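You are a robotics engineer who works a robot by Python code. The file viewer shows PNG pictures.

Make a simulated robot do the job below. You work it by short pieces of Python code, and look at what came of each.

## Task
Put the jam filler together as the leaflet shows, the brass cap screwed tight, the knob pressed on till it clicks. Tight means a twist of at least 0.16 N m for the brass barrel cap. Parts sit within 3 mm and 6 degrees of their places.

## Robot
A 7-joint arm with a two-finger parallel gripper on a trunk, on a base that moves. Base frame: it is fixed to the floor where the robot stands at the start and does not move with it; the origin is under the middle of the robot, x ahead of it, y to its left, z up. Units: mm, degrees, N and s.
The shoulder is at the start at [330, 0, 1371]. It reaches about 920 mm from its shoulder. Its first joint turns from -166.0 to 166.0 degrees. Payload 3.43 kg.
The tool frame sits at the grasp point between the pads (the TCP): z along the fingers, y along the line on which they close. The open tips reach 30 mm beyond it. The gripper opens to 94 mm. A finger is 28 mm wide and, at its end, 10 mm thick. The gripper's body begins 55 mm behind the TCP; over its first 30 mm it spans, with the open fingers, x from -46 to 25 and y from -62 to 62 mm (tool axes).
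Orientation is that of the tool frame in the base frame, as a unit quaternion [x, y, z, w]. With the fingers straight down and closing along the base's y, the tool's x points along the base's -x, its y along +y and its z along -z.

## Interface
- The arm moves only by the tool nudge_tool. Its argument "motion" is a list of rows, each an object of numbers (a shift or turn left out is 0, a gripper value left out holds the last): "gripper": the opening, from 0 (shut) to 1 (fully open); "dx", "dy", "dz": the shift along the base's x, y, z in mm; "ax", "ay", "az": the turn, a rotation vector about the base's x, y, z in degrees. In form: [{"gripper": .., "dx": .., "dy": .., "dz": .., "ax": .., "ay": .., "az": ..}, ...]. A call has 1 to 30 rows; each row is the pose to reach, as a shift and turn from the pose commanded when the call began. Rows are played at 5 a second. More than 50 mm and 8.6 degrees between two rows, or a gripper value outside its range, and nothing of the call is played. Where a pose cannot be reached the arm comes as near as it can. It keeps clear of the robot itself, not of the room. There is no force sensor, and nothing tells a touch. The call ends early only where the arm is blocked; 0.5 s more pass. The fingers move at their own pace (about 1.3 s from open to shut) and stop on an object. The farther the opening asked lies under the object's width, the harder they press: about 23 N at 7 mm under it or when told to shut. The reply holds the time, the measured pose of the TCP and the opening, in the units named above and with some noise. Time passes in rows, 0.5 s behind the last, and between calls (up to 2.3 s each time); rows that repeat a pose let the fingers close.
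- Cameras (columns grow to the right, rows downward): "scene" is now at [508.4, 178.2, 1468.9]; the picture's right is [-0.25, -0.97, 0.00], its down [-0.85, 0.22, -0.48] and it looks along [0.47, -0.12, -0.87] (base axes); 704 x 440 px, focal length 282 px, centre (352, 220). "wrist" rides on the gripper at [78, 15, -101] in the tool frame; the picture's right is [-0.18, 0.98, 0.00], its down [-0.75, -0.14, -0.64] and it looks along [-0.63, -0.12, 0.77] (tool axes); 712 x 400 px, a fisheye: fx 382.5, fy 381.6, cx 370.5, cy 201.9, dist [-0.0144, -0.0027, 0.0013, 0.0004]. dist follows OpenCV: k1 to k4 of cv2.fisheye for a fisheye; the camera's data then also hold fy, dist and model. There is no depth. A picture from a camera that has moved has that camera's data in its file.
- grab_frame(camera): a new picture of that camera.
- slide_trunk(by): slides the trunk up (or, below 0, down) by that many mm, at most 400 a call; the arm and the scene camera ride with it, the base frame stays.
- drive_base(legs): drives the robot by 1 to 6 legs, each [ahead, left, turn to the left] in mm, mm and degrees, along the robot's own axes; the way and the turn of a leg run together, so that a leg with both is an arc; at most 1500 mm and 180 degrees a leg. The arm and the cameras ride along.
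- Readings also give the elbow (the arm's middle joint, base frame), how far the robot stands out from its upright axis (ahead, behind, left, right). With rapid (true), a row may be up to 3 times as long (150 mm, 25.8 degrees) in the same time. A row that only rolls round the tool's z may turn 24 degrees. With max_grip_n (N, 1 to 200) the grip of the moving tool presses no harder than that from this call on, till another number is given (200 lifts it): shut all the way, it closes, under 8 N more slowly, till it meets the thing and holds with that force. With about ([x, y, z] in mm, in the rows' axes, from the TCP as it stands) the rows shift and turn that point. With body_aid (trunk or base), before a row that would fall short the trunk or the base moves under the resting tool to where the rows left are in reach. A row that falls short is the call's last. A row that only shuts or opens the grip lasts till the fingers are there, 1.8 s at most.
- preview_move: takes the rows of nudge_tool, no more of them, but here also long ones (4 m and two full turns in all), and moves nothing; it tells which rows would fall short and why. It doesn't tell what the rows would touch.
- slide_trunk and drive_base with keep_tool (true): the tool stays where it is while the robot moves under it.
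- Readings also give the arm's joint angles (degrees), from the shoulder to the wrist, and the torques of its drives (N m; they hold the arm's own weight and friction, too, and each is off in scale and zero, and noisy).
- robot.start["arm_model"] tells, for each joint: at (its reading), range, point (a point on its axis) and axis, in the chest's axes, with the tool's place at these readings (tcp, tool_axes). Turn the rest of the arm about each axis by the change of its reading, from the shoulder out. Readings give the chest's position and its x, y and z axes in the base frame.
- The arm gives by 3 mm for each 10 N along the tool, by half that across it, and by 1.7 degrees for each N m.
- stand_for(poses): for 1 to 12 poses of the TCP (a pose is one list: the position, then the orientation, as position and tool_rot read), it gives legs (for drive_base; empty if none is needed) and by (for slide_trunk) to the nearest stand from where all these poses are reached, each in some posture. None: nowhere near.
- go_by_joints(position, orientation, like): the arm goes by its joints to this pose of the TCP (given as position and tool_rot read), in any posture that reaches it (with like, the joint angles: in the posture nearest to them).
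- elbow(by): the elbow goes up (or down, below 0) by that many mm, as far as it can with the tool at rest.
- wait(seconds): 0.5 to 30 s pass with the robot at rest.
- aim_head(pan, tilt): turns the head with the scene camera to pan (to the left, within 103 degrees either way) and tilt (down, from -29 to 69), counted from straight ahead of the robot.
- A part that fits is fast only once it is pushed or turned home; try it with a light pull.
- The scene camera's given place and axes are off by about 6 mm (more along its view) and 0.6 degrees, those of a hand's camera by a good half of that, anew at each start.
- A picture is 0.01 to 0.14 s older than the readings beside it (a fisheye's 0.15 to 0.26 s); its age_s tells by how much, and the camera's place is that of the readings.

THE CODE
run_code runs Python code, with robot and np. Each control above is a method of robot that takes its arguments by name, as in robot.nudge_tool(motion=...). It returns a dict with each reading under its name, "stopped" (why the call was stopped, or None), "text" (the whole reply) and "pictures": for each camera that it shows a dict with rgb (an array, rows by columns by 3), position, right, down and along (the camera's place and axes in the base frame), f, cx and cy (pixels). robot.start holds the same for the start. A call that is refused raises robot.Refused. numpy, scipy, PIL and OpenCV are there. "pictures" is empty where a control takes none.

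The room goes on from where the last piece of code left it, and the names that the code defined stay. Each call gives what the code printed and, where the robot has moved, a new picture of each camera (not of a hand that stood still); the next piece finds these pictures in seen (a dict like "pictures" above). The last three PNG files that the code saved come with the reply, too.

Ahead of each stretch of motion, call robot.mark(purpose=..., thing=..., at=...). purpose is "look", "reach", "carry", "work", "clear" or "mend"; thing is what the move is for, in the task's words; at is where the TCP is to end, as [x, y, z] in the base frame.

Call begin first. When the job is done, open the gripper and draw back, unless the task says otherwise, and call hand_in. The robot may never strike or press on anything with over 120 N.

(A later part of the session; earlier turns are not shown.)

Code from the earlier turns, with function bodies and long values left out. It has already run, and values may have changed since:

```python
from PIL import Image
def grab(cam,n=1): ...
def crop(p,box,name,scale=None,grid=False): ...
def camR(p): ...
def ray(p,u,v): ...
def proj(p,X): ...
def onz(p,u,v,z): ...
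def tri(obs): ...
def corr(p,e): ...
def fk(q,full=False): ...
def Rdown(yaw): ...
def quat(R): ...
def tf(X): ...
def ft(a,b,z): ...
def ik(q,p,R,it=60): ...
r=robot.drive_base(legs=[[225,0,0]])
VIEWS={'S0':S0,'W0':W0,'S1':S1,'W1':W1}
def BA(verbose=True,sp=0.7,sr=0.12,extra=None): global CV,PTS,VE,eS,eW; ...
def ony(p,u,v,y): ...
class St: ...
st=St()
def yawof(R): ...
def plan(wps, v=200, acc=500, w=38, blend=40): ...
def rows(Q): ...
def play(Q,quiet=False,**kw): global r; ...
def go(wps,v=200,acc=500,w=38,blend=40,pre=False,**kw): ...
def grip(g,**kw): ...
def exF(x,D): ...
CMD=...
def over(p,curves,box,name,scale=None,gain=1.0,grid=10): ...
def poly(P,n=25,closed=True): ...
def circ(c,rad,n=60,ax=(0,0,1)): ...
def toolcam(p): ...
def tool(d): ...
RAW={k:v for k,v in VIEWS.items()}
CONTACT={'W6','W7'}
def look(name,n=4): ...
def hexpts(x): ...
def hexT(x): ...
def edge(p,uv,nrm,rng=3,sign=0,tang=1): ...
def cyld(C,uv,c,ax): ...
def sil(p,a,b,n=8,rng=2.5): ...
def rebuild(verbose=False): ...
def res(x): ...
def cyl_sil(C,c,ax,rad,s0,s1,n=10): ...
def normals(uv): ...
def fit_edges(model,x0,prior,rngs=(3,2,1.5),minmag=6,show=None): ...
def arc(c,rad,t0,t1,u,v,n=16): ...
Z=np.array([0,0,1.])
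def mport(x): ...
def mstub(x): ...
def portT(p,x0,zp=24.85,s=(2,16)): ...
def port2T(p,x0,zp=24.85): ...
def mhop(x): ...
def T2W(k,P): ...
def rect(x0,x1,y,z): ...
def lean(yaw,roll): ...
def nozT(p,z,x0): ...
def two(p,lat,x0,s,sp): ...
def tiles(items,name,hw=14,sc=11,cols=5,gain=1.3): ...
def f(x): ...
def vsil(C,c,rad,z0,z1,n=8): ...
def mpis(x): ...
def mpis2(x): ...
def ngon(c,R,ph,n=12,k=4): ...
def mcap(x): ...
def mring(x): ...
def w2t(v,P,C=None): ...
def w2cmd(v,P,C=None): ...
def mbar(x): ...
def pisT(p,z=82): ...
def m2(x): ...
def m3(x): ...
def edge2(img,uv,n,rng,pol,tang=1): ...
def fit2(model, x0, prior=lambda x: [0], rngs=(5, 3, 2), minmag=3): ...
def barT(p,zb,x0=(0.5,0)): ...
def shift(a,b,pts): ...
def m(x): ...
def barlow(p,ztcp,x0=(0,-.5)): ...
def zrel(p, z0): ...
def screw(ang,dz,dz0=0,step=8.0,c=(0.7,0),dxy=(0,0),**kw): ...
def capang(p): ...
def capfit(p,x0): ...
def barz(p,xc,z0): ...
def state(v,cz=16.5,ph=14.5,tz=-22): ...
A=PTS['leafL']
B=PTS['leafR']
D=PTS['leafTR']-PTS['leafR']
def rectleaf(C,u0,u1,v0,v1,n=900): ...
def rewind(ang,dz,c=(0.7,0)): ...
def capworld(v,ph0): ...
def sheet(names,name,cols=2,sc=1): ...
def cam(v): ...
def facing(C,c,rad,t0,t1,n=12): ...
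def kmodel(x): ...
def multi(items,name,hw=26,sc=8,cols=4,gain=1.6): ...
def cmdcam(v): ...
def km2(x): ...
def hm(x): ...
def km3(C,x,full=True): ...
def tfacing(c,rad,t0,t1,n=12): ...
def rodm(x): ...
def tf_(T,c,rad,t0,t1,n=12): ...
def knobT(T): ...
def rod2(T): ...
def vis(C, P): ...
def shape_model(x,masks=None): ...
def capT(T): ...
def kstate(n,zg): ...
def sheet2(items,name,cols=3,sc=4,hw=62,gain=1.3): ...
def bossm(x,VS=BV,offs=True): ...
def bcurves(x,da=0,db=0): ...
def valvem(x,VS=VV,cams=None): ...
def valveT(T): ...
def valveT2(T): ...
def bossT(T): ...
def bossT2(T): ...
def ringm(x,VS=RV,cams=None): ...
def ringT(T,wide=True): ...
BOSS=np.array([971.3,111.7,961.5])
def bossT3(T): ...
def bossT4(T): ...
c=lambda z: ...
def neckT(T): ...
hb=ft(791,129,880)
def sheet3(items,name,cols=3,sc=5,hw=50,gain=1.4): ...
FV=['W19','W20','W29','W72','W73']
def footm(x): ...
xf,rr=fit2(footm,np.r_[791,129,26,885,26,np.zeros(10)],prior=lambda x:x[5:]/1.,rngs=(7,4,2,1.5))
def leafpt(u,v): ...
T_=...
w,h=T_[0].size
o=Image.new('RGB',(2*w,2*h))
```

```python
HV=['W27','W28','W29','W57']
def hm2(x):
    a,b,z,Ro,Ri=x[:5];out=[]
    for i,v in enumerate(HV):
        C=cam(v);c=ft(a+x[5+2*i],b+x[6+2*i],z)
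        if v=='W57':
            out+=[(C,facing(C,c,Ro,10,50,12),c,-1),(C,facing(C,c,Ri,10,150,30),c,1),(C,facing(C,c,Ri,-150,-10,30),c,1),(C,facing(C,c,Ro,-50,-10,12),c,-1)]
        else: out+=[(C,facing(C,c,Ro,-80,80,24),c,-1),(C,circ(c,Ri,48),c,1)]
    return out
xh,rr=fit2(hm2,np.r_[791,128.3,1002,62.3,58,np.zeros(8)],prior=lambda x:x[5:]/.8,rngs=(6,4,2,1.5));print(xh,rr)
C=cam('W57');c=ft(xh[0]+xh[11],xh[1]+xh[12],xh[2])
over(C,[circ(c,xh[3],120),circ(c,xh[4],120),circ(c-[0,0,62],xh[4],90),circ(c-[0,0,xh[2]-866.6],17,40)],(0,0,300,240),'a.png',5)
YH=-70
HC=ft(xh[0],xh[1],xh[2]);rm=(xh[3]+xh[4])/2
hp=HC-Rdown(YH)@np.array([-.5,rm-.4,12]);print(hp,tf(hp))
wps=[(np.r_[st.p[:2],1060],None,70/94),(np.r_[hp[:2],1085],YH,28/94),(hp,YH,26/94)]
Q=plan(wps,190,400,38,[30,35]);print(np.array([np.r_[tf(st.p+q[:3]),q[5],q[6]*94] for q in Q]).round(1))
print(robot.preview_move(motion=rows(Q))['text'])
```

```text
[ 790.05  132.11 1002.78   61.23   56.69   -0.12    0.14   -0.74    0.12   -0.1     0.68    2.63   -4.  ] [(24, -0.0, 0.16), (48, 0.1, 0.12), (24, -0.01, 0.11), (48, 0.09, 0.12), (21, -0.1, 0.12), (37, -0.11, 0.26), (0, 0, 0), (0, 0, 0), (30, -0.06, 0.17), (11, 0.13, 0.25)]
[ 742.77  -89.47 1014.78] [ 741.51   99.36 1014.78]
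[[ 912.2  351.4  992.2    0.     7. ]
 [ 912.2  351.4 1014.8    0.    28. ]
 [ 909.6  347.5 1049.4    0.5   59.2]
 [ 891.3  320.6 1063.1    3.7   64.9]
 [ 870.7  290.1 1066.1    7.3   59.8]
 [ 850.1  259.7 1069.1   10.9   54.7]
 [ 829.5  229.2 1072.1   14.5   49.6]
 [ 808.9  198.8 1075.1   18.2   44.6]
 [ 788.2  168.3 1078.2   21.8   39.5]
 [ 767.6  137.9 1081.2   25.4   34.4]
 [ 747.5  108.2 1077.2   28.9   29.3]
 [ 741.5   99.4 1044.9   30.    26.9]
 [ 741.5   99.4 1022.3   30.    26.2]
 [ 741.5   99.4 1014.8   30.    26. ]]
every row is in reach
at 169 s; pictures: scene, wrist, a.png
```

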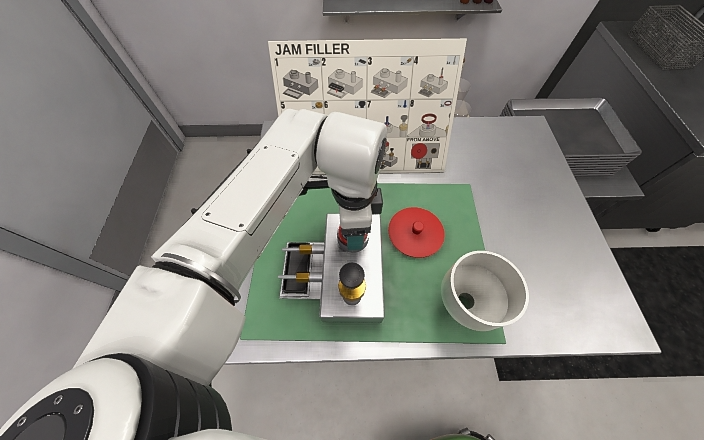

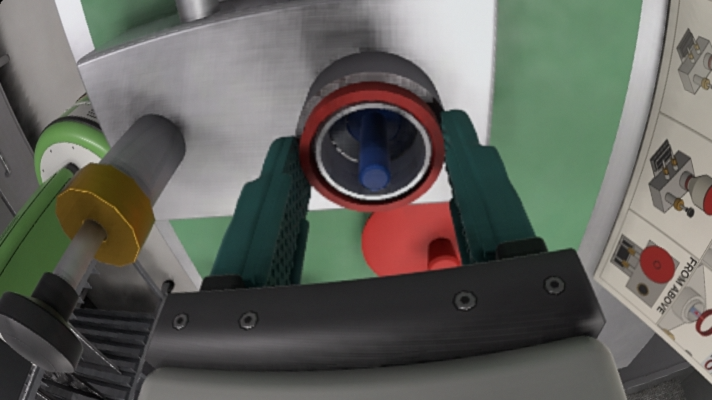

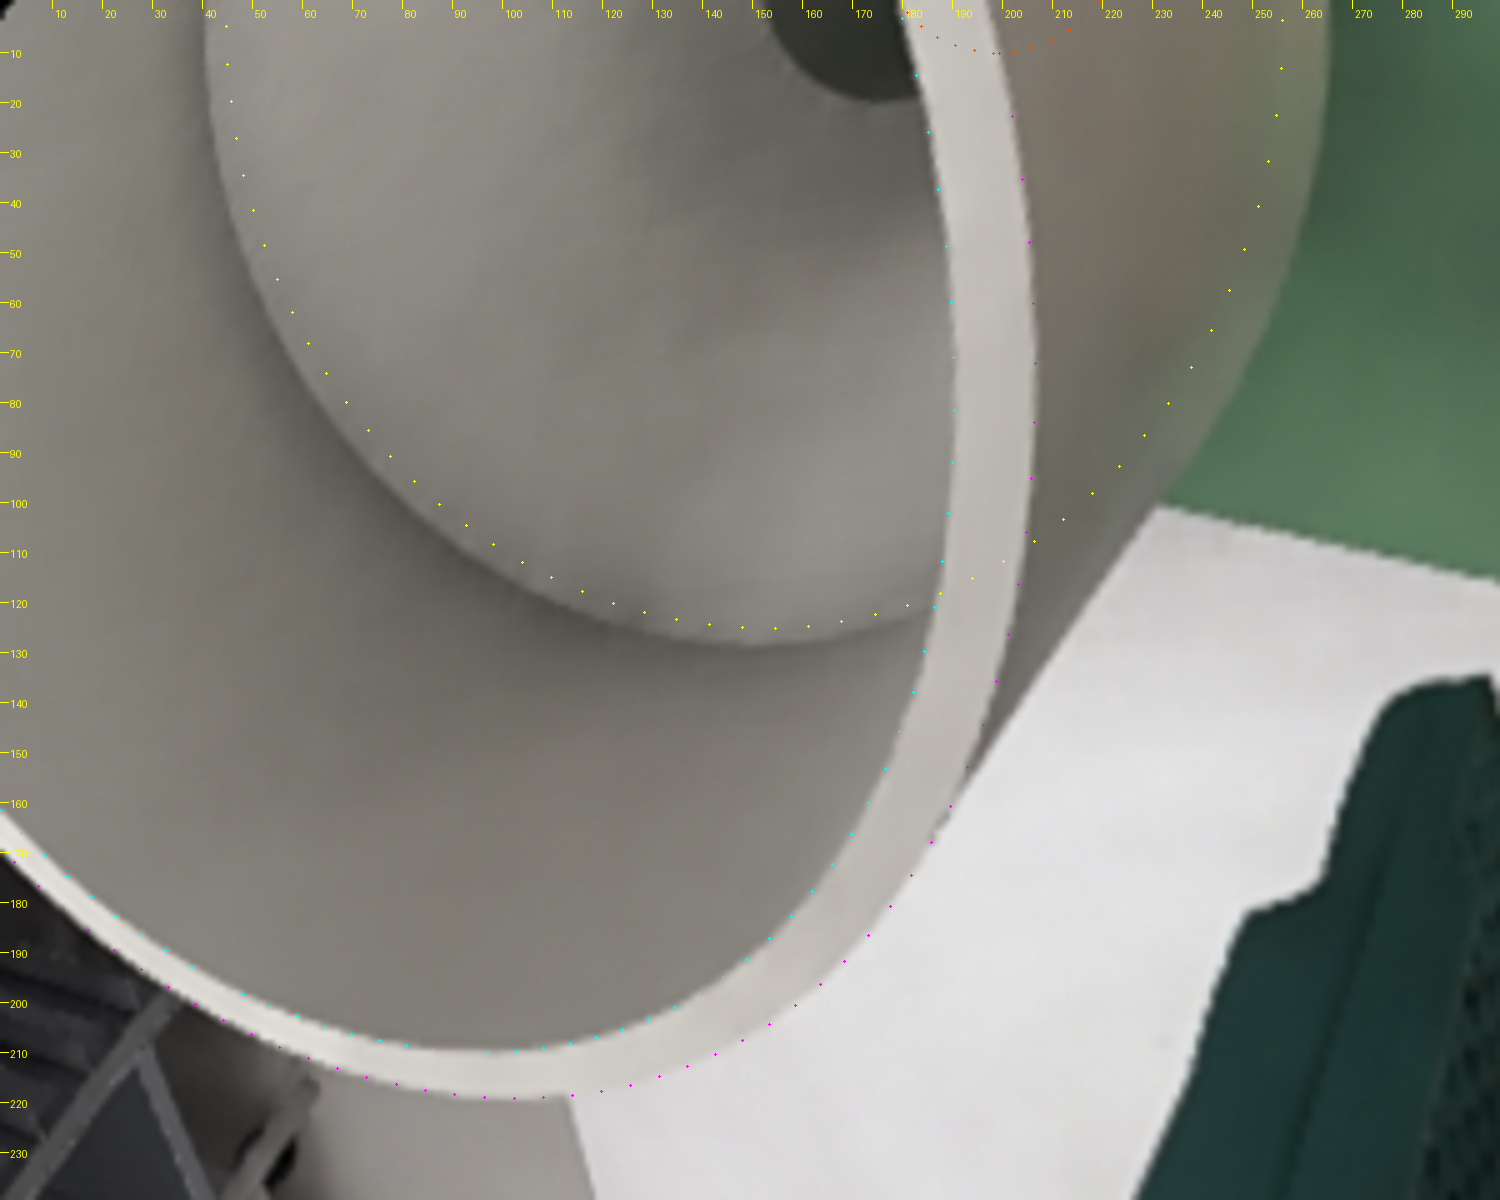

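```python
xh,rr=fit2(hm2,np.r_[791,128.3,1000.5,62.3,57.7,np.zeros(8)],prior=lambda x:x[5:]/.1,rngs=(6,4,2,1.5));print(xh)
p0=st.p.copy()
robot.mark(purpose='clear',thing='red ring',at=list(p0+[0,0,60]))
play([[0,0,3.5,0,0,0,70/94],[0,0,4.5,0,0,0,70/94],[0,0,5,0,0,0,70/94],[0,0,6,0,0,0,70/94]])
look('W76',4)
print('gap',r['finger_gap'])
if r['finger_gap']>66:
    HC=ft(791,128.6,1000.5);rm=59.9
    hp=HC-Rdown(YH)@np.array([-.5,rm-.6,12.5]);print(hp,tf(hp))
    robot.mark(purpose='reach',thing='hopper',at=list(hp))
    wps=[(np.r_[st.p[:2],1060],None,68/94),(np.r_[hp[:2],1085],YH,28/94),(hp,YH,26/94)]
    go(wps,v=190,acc=400,blend=[30,35])
    look('W77',6)
crop(RAW['W76'],(280,35,460,220),'a.png',6,grid=10)
```

```text
[ 790.68  130.29 1001.27   61.86   57.22   -0.12    0.1    -0.67    0.01    0.11    0.02    0.83   -3.27]
rows 4 t 169.9 stopped None cmd [971.15 111.83 990.65] tab [912.22 351.42 990.65] meas-cmd [-1.05 -0.63 -1.15] rot err [ 0.09  0.07 -0.23] gap 70.3 
  q [-68.6, 73.5, 102.5, 99.6, -71.3, -81.1, 65.9] tau [0.37, 16.79, -7.95, 2.96, -0.77, -0.05, 0.15] chest [557.7, 0.3, 1371.6]
W76 cam in cmd tool [  78.16   14.4  -100.45] [0.05 0.03 0.31]
gap 70.3
[ 742.11  -93.36 1013.  ] [ 741.85   95.42 1013.  ]
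rows 14 t 173.6 stopped None cmd [ 742.11  -93.36 1013.  ] tab [ 741.85   95.42 1013.  ] meas-cmd [ 0.49 -0.64  0.3 ] rot err [ 0.12 -0.23 -0.37] gap 26.3 
  q [-48.2, 68.1, 113.3, 140.9, -58.4, -93.4, -25.7] tau [-0.09, 12.14, -4.68, 5.07, -1.01, -0.04, 0.26] chest [557.7, 0.2, 1371.7]
W77 cam in cmd tool [  77.31   14.93 -103.  ] [-0.27 -0.05  0.56]
at 174 s; pictures: scene, wrist, a.png
```

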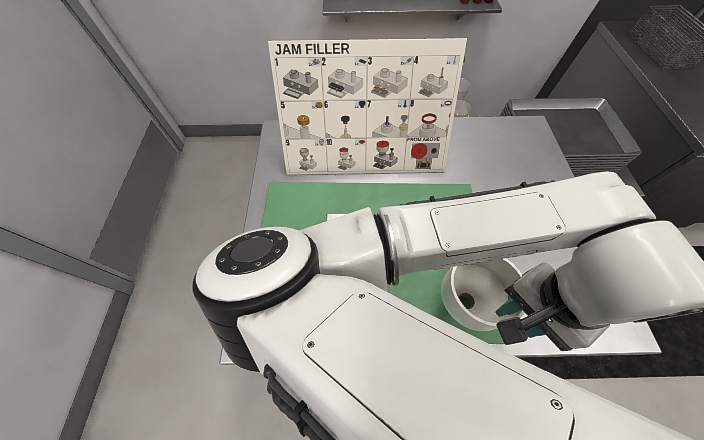

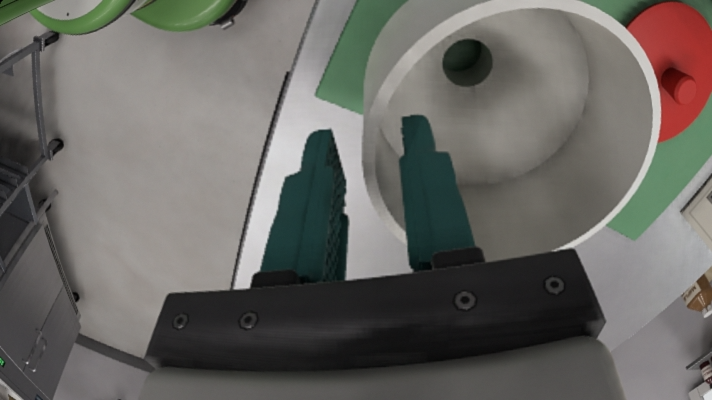

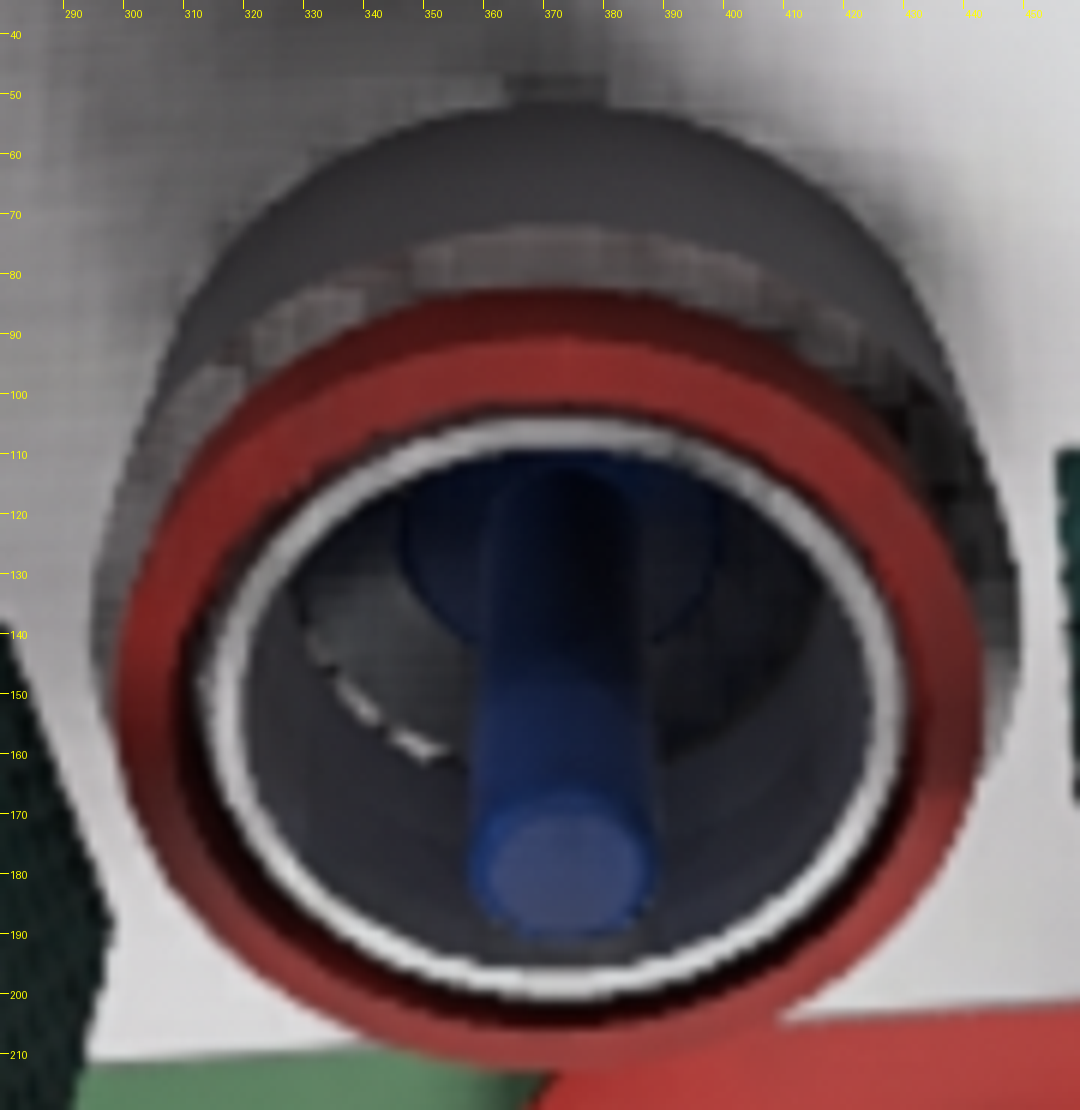

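```python
T77=toolcam(RAW['W77'])
def hopgeo(x):
    x0,y0,z0,tx,ty=x[:5];ax=np.array([np.radians(tx),np.radians(ty),1.]);ax/=np.linalg.norm(ax);c=np.array([x0,y0,z0])
    u=np.array([1.,0,0]);u-=ax*(u@ax);u/=np.linalg.norm(u);v=np.cross(ax,u)
    return c,ax,u,v
def hopT(T,closed=False):
    def m(x):
        c,ax,u,v=hopgeo(x);Ro,Ri,d1,d2,Rh,d3=x[5:11];A_=lambda d,R,t0,t1,n:arc(c+ax*d,R,t0,t1,u,v,n)
        return [(T,A_(0,Ri,-65,-5,14),c,1),(T,A_(0,Ri,15,140,30),c,1),(T,A_(0,Ro,-65,-15,12),c,-1),(T,A_(0,Ro,25,95,16),c,-1,[0,0,1]),
                (T,A_(d1,Ri,85,165,20),c+ax*d1,-1),(T,A_(d2,Rh,0,355,36),c+ax*d2,1),(T,A_(d3,Rh,90,210,12),c+ax*d3,1)]
    return m
def hopcurves(x):
    c,ax,u,v=hopgeo(x);Ro,Ri,d1,d2,Rh,d3=x[5:11];A_=lambda d,R,n:arc(c+ax*d,R,0,360,u,v,n)
    return [A_(0,Ro,120),A_(0,Ri,120),A_(d1,Ri,90),A_(d2,Rh,40),A_(d3,Rh,40)]
x0=np.array([-.5,59.3,12.5,0,0,62.2,57.6,58,105,16,134])
over(T77,hopcurves(x0),(340,0,680,270),'a.png',4,gain=1.2)
```

```text
at 174 s; pictures: a.png
```

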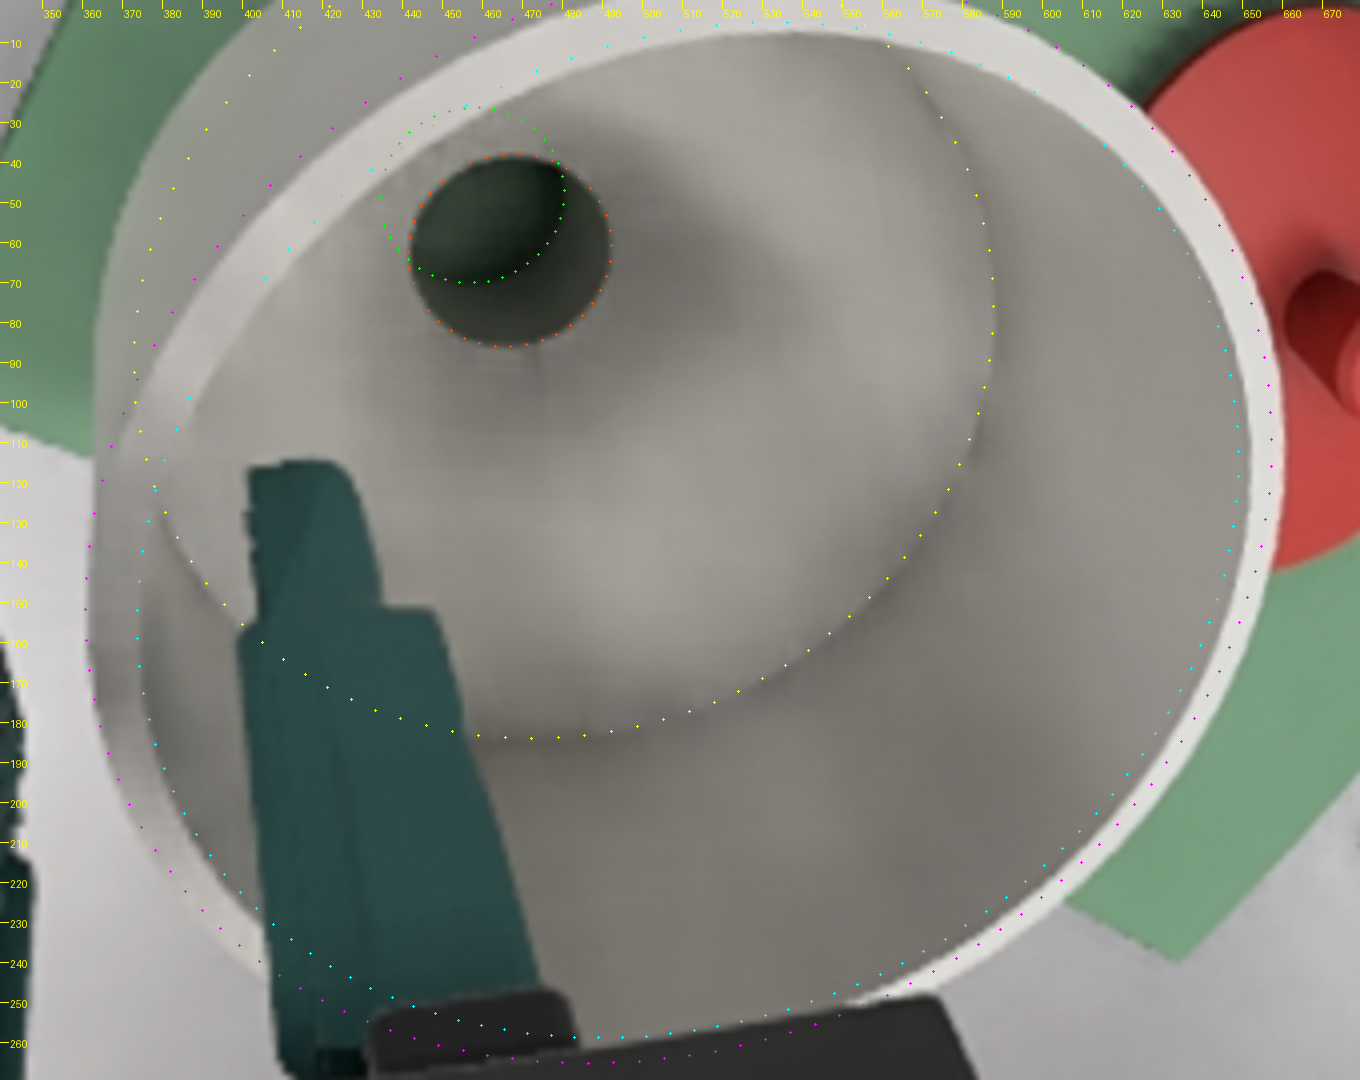

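```python
def hopT(T,closed=False):
    def m(x):
        c,ax,u,v=hopgeo(x);Ro,Ri,d1,d2,Rh,d3=x[5:11];A_=lambda d,R,t0,t1,n:arc(c+ax*d,R,t0,t1,u,v,n)
        o=[(T,A_(0,Ri,-55,-5,14),c,1),(T,A_(0,Ri,15,140,30),c,1),(T,A_(0,Ro,-55,-25,10),c,-1),(T,A_(0,Ro,35,115,16),c,-1,[0,0,1]),
                (T,A_(d2,Rh,0,355,36),c+ax*d2,1)]
        if not closed:o+=[(T,A_(0,Ro,-125,-100,8),c,1)]
        return o
    return m
C77=cam('W77');C57=cam('W57')
def joint(x):
    a,b,z,Ro,Ri,d2,Rh=x[:7];out=[]
    for i,(v,C) in enumerate((('W27',cam('W27')),('W29',cam('W29')),('W57',C57),('W77',C77))):
        c=ft(a+x[7+3*i],b+x[8+3*i],z+x[9+3*i])
        if v=='W57': out+=[(C,facing(C,c,Ri,-150,-10,30),c,1),(C,facing(C,c,Ro,-50,-10,12),c,-1),(C,facing(C,c-[0,0,d2],Rh,190,250,8),c-[0,0,d2],1)]
        elif v=='W77':
            Rr=CMD['W77'][1];u,w=Rr[:,0],Rr[:,1];A_=lambda d,R,t0,t1,n:arc(c-[0,0,d],R,t0,t1,u,w,n)
            out+=[(C,A_(0,Ri,-55,-5,14),c,1),(C,A_(0,Ri,15,140,30),c,1),(C,A_(0,Ro,-55,-25,10),c,-1),(C,A_(0,Ro,35,115,16),c,-1,[0,0,1]),(C,A_(d2,Rh,0,355,24),c-[0,0,d2],1)]
        else: out+=[(C,facing(C,c,Ro,-80,80,24),c,-1),(C,circ(c,Ri,48),c,1)]
    return out
xj,rr=fit2(joint,np.r_[791,128.6,1002,62,57.4,106,16,np.zeros(12)],prior=lambda x:x[7:]/.5,rngs=(6,4,2,1.5));print(xj,rr)
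xH,rr=fit2(hopT(T77),np.r_[-.5,60,11,0,0,xj[3],xj[4],60,xj[5],xj[6],135],prior=lambda x:[(x[5]-xj[3])/.01,x[7]-60,x[10]-135,x[3]/.3,x[4]/.3],rngs=(5,3,2,1.5));print(xH,rr)
over(T77,hopcurves(xH),(340,0,680,270),'a.png',4,gain=1.2)
```

```text
[ 791.22  127.88 1001.22   62.34   57.72  107.41   15.87    0.15   -0.04   -2.33   -0.23    1.57   -0.02   -0.21   -0.64    0.02    0.3    -0.04    1.95] [(24, -0.08, 0.16), (48, 0.1, 0.12), (21, -0.09, 0.1), (37, 0.0, 0.14), (30, -0.01, 0.16), (11, 0.02, 0.26), (8, -0.1, 0.2), (14, -0.01, 0.24), (30, 0.04, 0.12), (10, 0.11, 0.16), (16, -0.09, 0.14), (24, 0.01, 0.15)]
[ -0.97  59.56  10.47   0.15  -0.14  62.34  57.76  60.   107.05  15.82 135.  ] [(14, -0.1, 0.17), (30, 0.05, 0.09), (10, 0.06, 0.12), (16, -0.15, 0.12), (36, 0.0, 0.13), (4, 0.11, 0.35)]
at 174 s; pictures: a.png
```

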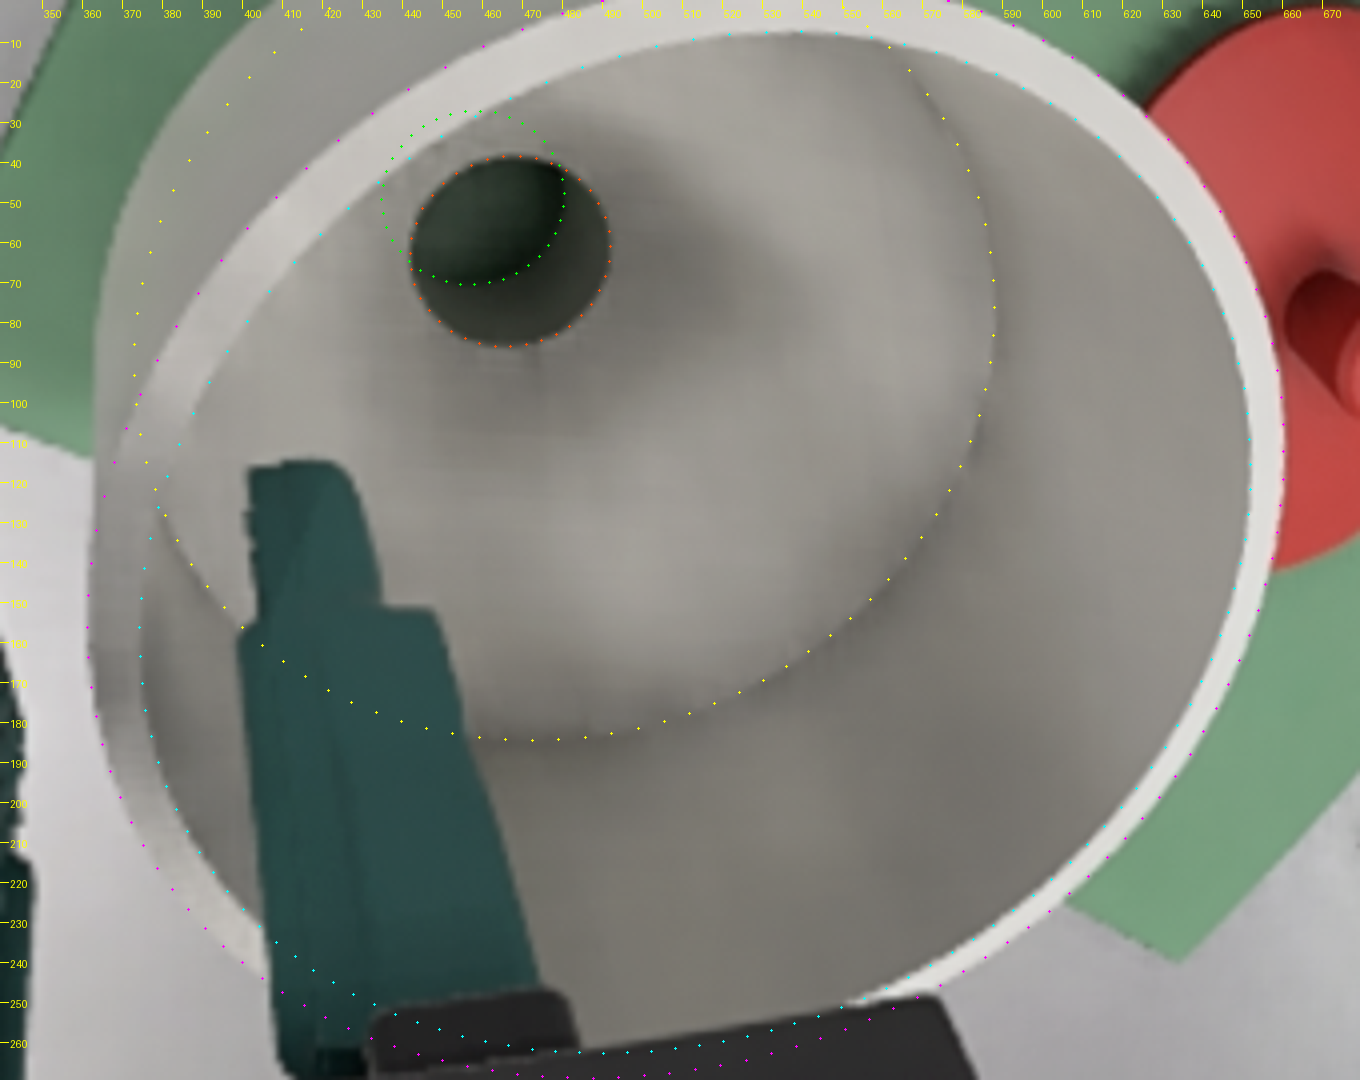

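```python
d=st.R@np.array([-.3,.3,-1.2])
play([[d[0],d[1],d[2],0,0,0,16/94],[d[0],d[1],d[2],0,0,0,0]])
look('W78',6);CONTACT.add('W78') if isinstance(CONTACT,set) else CONTACT.append('W78')
def hopfit(n,x0,show=True):
    T=toolcam(RAW[n])
    x,rr=fit2(hopT(T,True),x0,prior=lambda x:(x[5:]-xH[5:])/.01,rngs=(8,5,3,2,1.5))
    c,ax,u,v=hopgeo(x);print(n,x[:5],rr,'spigot tip',c+ax*135)
    if show: over(T,hopcurves(x),(330,0,680,270),'a.png',4,gain=1.2)
    return x
xH1=hopfit('W78',xH+np.r_[0,0,1,np.zeros(8)])
```

```text
rows 2 t 174.7 stopped None cmd [ 742.49  -93.54 1014.2 ] tab [ 742.26   95.35 1014.2 ] meas-cmd [-1.49  0.84  1.1 ] rot err [ 0.03 -0.16 -0.37] gap 4.5 
  q [-48.3, 68.2, 113.2, 140.9, -58.6, -93.4, -25.7] tau [-0.59, 11.4, -4.51, 4.03, -0.82, 0.05, 0.14] chest [557.7, 0.2, 1371.7]
W78 cam in cmd tool [  78.61   15.1  -101.2 ] [-0.09 -0.12  0.61]
W78 [-0.99 59.18 12.15  0.18 -0.09] [(14, -0.03, 0.13), (30, 0.0, 0.12), (10, 0.07, 0.11), (16, -0.1, 0.08), (36, -0.0, 0.15)] spigot tip [ -0.58  58.97 147.14]
at 175 s; pictures: scene, wrist, a.png
```

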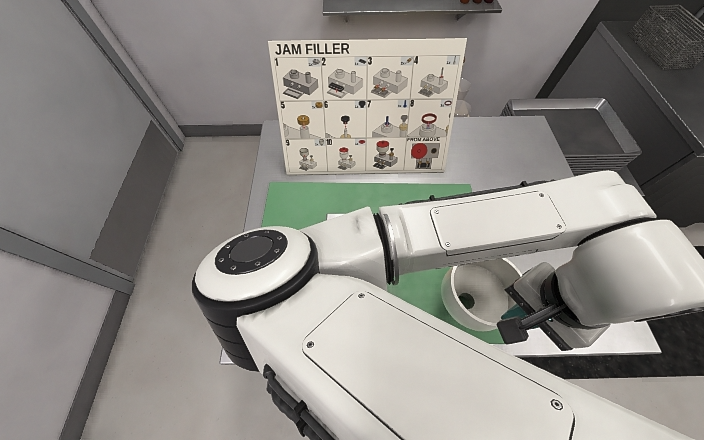

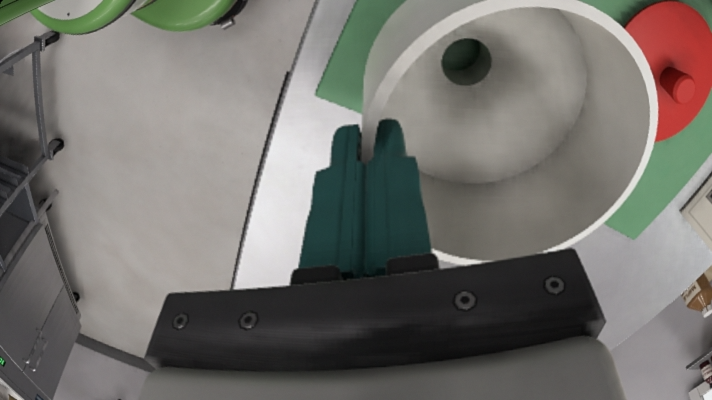

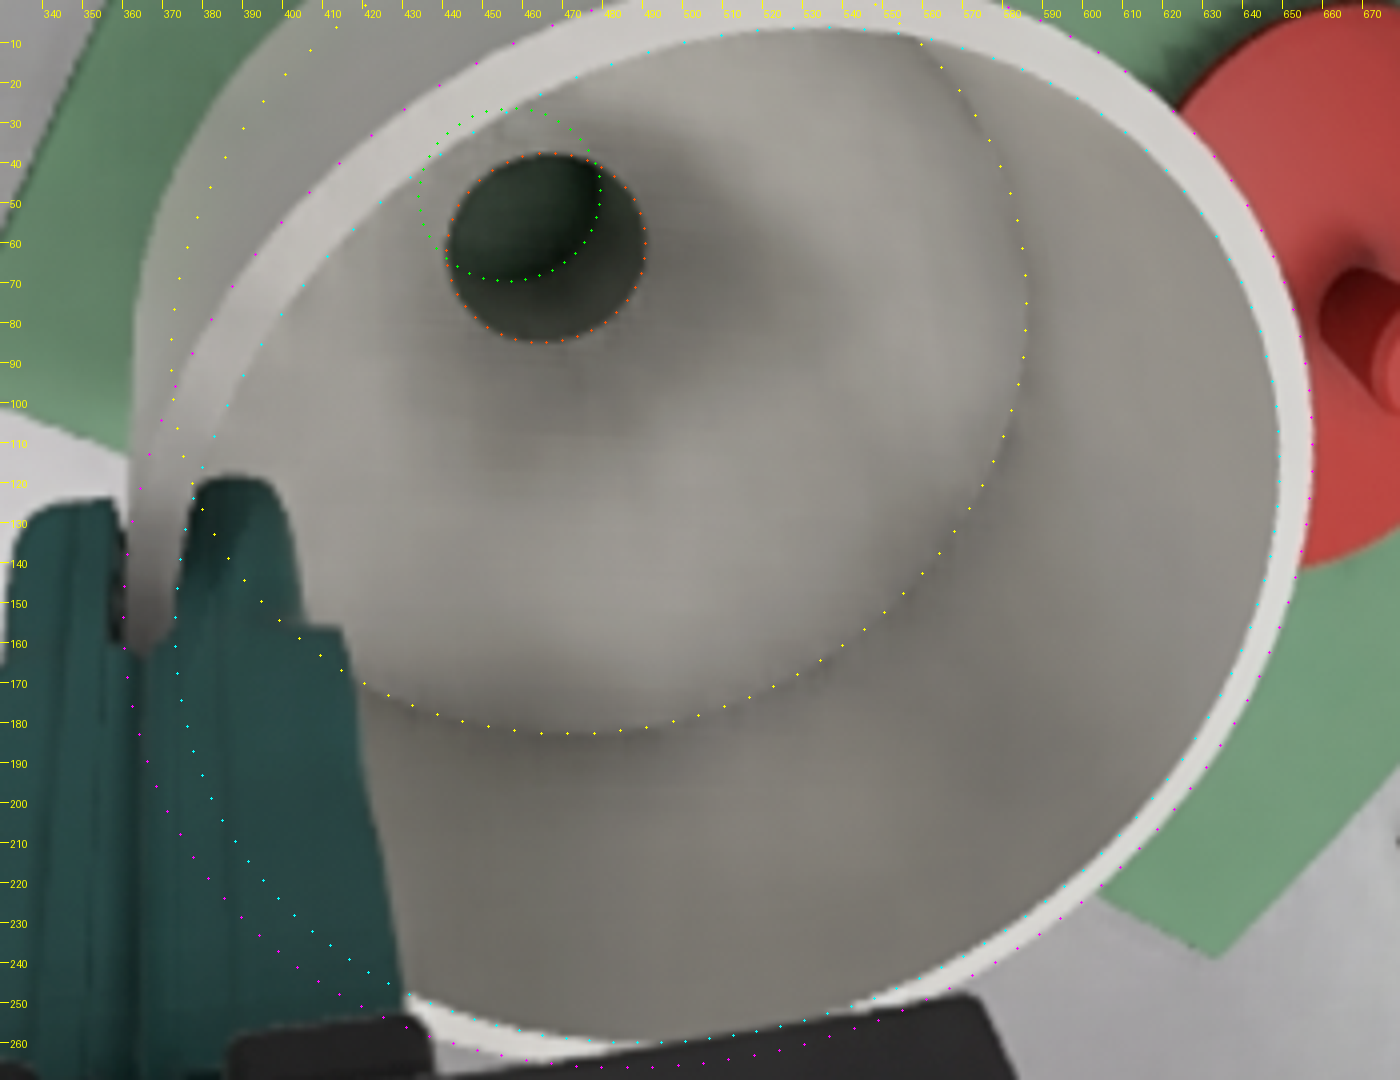

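```python
robot.mark(purpose='carry',thing='hopper',at=list(np.r_[BOSS[:2],961.5+12.15+113.5]-np.r_[(st.R@[-.6,59,0])[:2],0]))
play([[0,0,z,0,0,0,0] for z in (2,7,15,25,34,40)])
look('W79',6);CONTACT.add('W79') if isinstance(CONTACT,set) else CONTACT.append('W79')
xH2=hopfit('W79',xH1)
Sn=grab('scene',6);crop(Sn,(425,235,560,350),'b.png',8,grid=10)
```

```text
rows 6 t 176.5 stopped None cmd [ 742.49  -93.54 1054.2 ] tab [ 742.26   95.35 1054.2 ] meas-cmd [-0.09 -0.46  1.7 ] rot err [-0.07 -0.09 -0.62] gap 4.5 
  q [-46.5, 69.9, 105.9, 143.8, -65.5, -97.2, -28.0] tau [-1.45, 12.3, -4.44, 3.71, -0.75, 0.01, 0.21] chest [557.7, 0.3, 1371.7]
W79 cam in cmd tool [  78.12   15.88 -102.4 ] [-0.03 -0.07  0.59]
W79 [-0.79 59.12 12.1   0.16 -0.14] [(14, -0.05, 0.14), (30, 0.05, 0.11), (10, 0.1, 0.14), (16, -0.1, 0.09), (36, -0.01, 0.13)] spigot tip [ -0.4   58.78 147.1 ]
at 177 s; pictures: scene, wrist, a.png, b.png
```

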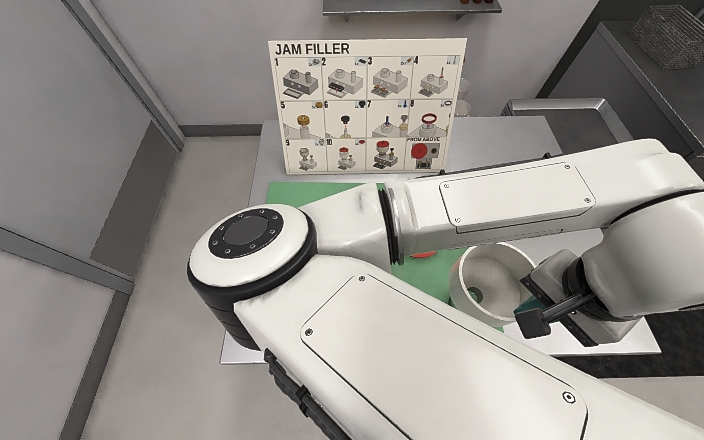

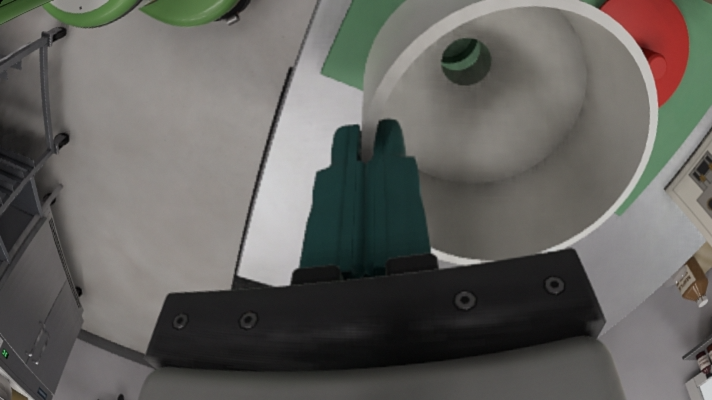

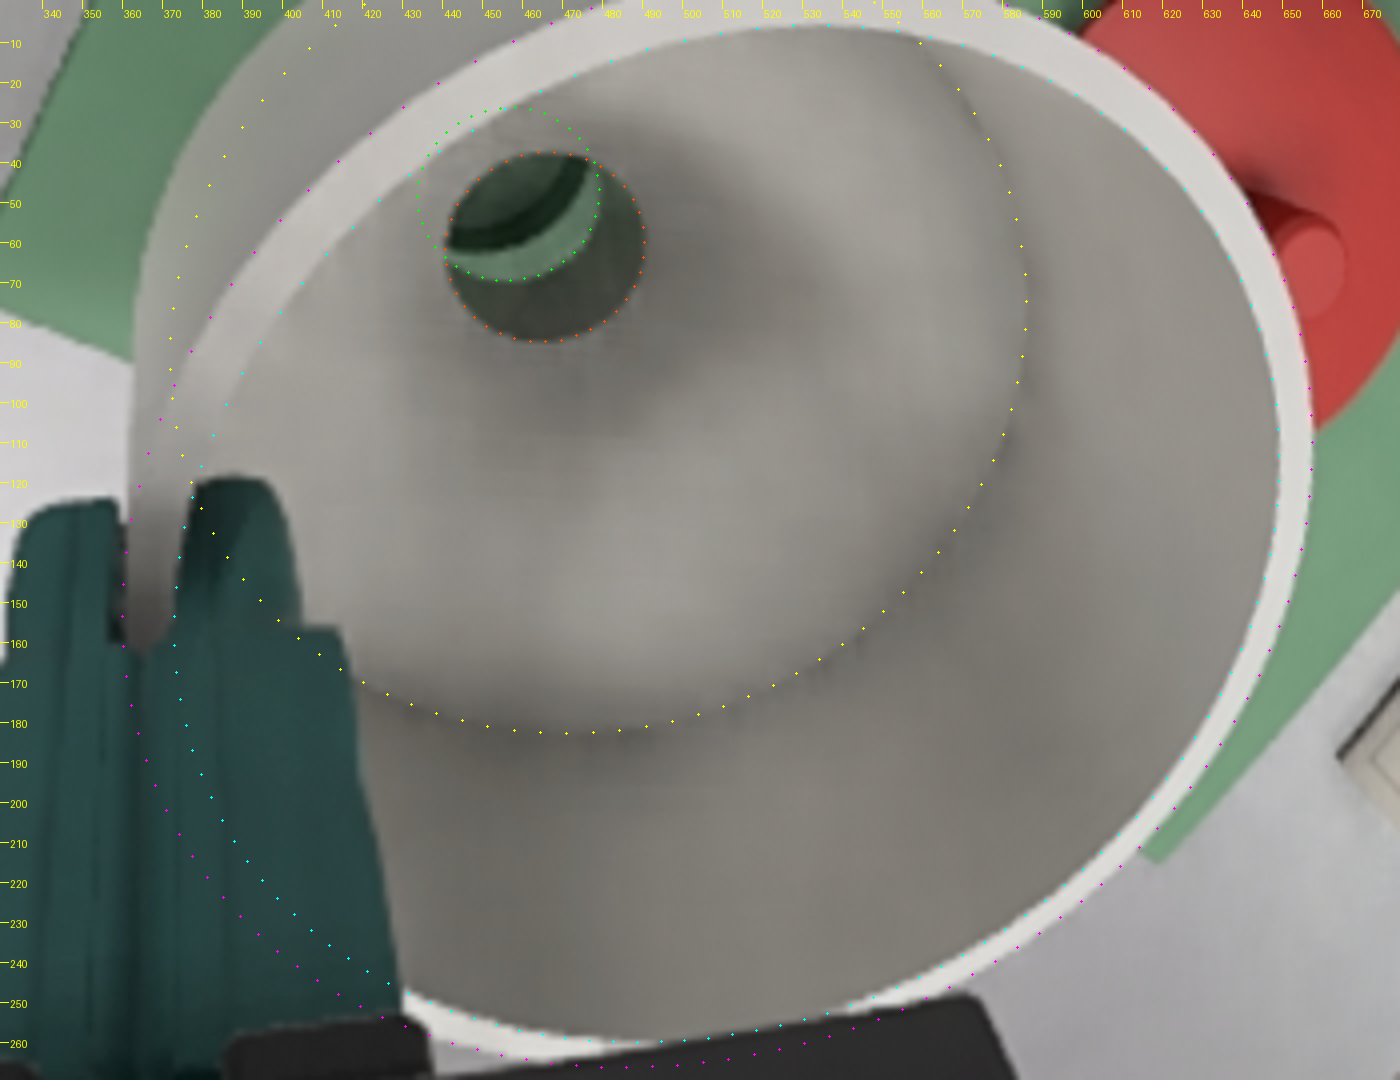

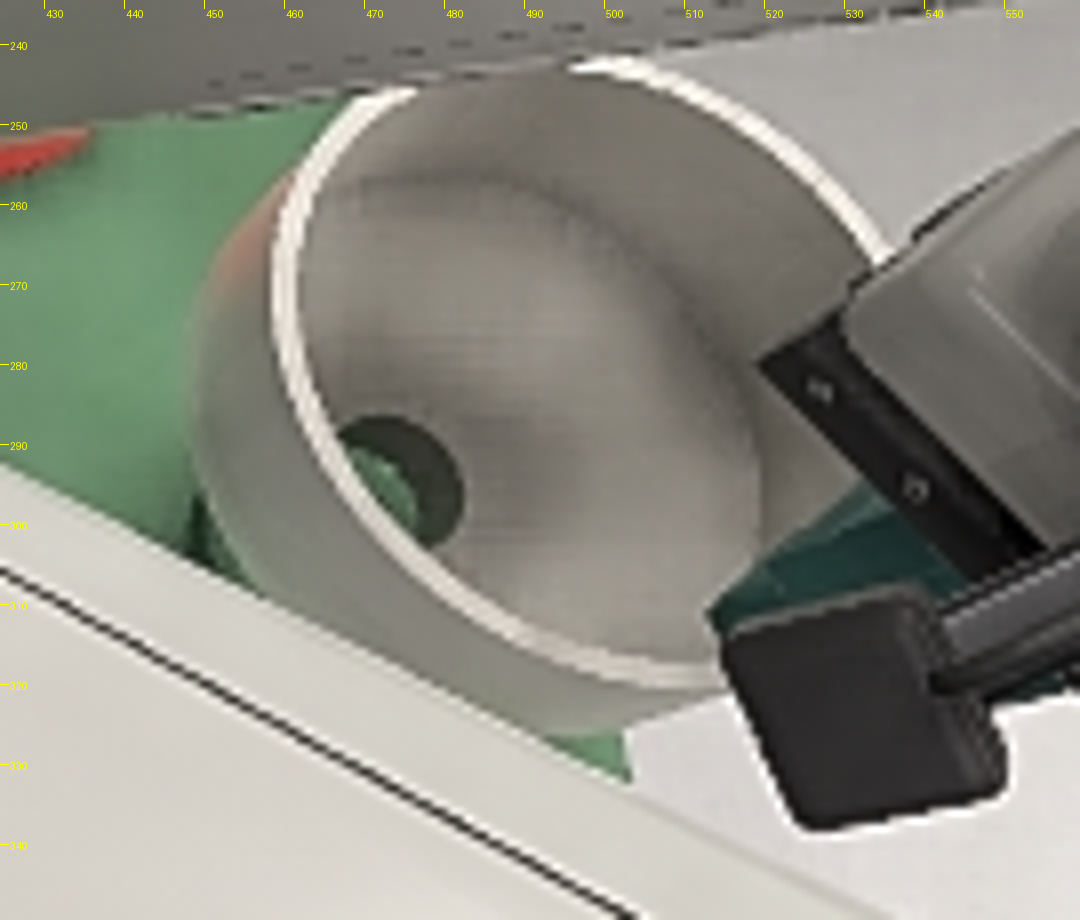

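```python
SP=np.array([-.4,58.8,147.1])
tb=BOSS+[0,0,5]-st.R@SP;print(tb,tf(tb))
mid=st.p+(tb-st.p)*.25
wps=[(np.r_[mid[:2]+[12,-8],1128],None,None),(np.r_[tb[:2],1152],None,None),(tb,None,None)]
Q=plan(wps,150,300,38,[45,16]);print(np.array([np.r_[tf(st.p+q[:3]+st.R@SP),q[5],q[6]*94] for q in Q]).round(1))
kn_=ft(794,353.7,0)
print('gap to knob',min(np.linalg.norm((st.p+q[:3]+st.R@SP-kn_)[:2]) for q in Q)-62.4-18.6)
pv=robot.preview_move(motion=rows(Q))['text'];print(pv)
if 'every row' in pv:
    play(Q)
    look('W80',6)
    xH3=hopfit('W80',xH2)
    crop(RAW['W80'],(425,22,505,100),'b.png',13,grid=10)
```

```text
[ 915.91   91.97 1113.6 ] [ 863.71  318.36 1113.6 ]
[[ 793.3  131.   911.     0.     0. ]
 [ 800.2  139.   922.6    0.     0. ]
 [ 811.5  152.1  941.5    0.     0. ]
 [ 824.   167.6  961.2    0.     0. ]
 [ 836.7  187.5  976.1    0.     0. ]
 [ 849.1  211.   984.9    0.     0. ]
 [ 860.6  236.2  988.8    0.     0. ]
 [ 872.   261.6  992.4    0.     0. ]
 [ 883.4  286.9  995.9    0.     0. ]
 [ 894.8  312.3  999.5    0.     0. ]
 [ 906.2  337.7 1003.     0.     0. ]
 [ 912.4  351.3  987.5    0.     0. ]
 [ 912.4  351.3  971.7    0.     0. ]
 [ 912.4  351.3  966.5    0.     0. ]]
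gap to knob 27.983334601271793
every row is in reach
rows 14 t 179.6 stopped None cmd [ 915.91   91.97 1113.6 ] tab [ 863.71  318.36 1113.6 ] meas-cmd [ 0.39 -0.77  0.8 ] rot err [-0.07 -0.09 -0.62] gap 4.4 
  q [-73.2, 79.9, 91.2, 117.5, -80.6, -93.6, 26.4] tau [-0.93, 15.24, -7.72, 2.14, -0.87, 0.06, 0.04] chest [558.3, 0.6, 1369.7]
W80 cam in cmd tool [  77.1    16.03 -101.6 ] [ 0.01 -0.06  0.45]
W80 [-0.81 59.15 12.19  0.17 -0.18] [(14, -0.09, 0.14), (30, 0.01, 0.12), (10, 0.1, 0.11), (16, -0.05, 0.11), (36, -0.01, 0.12)] spigot tip [ -0.42  58.73 147.19]
at 180 s; pictures: scene, wrist, a.png, b.png
```

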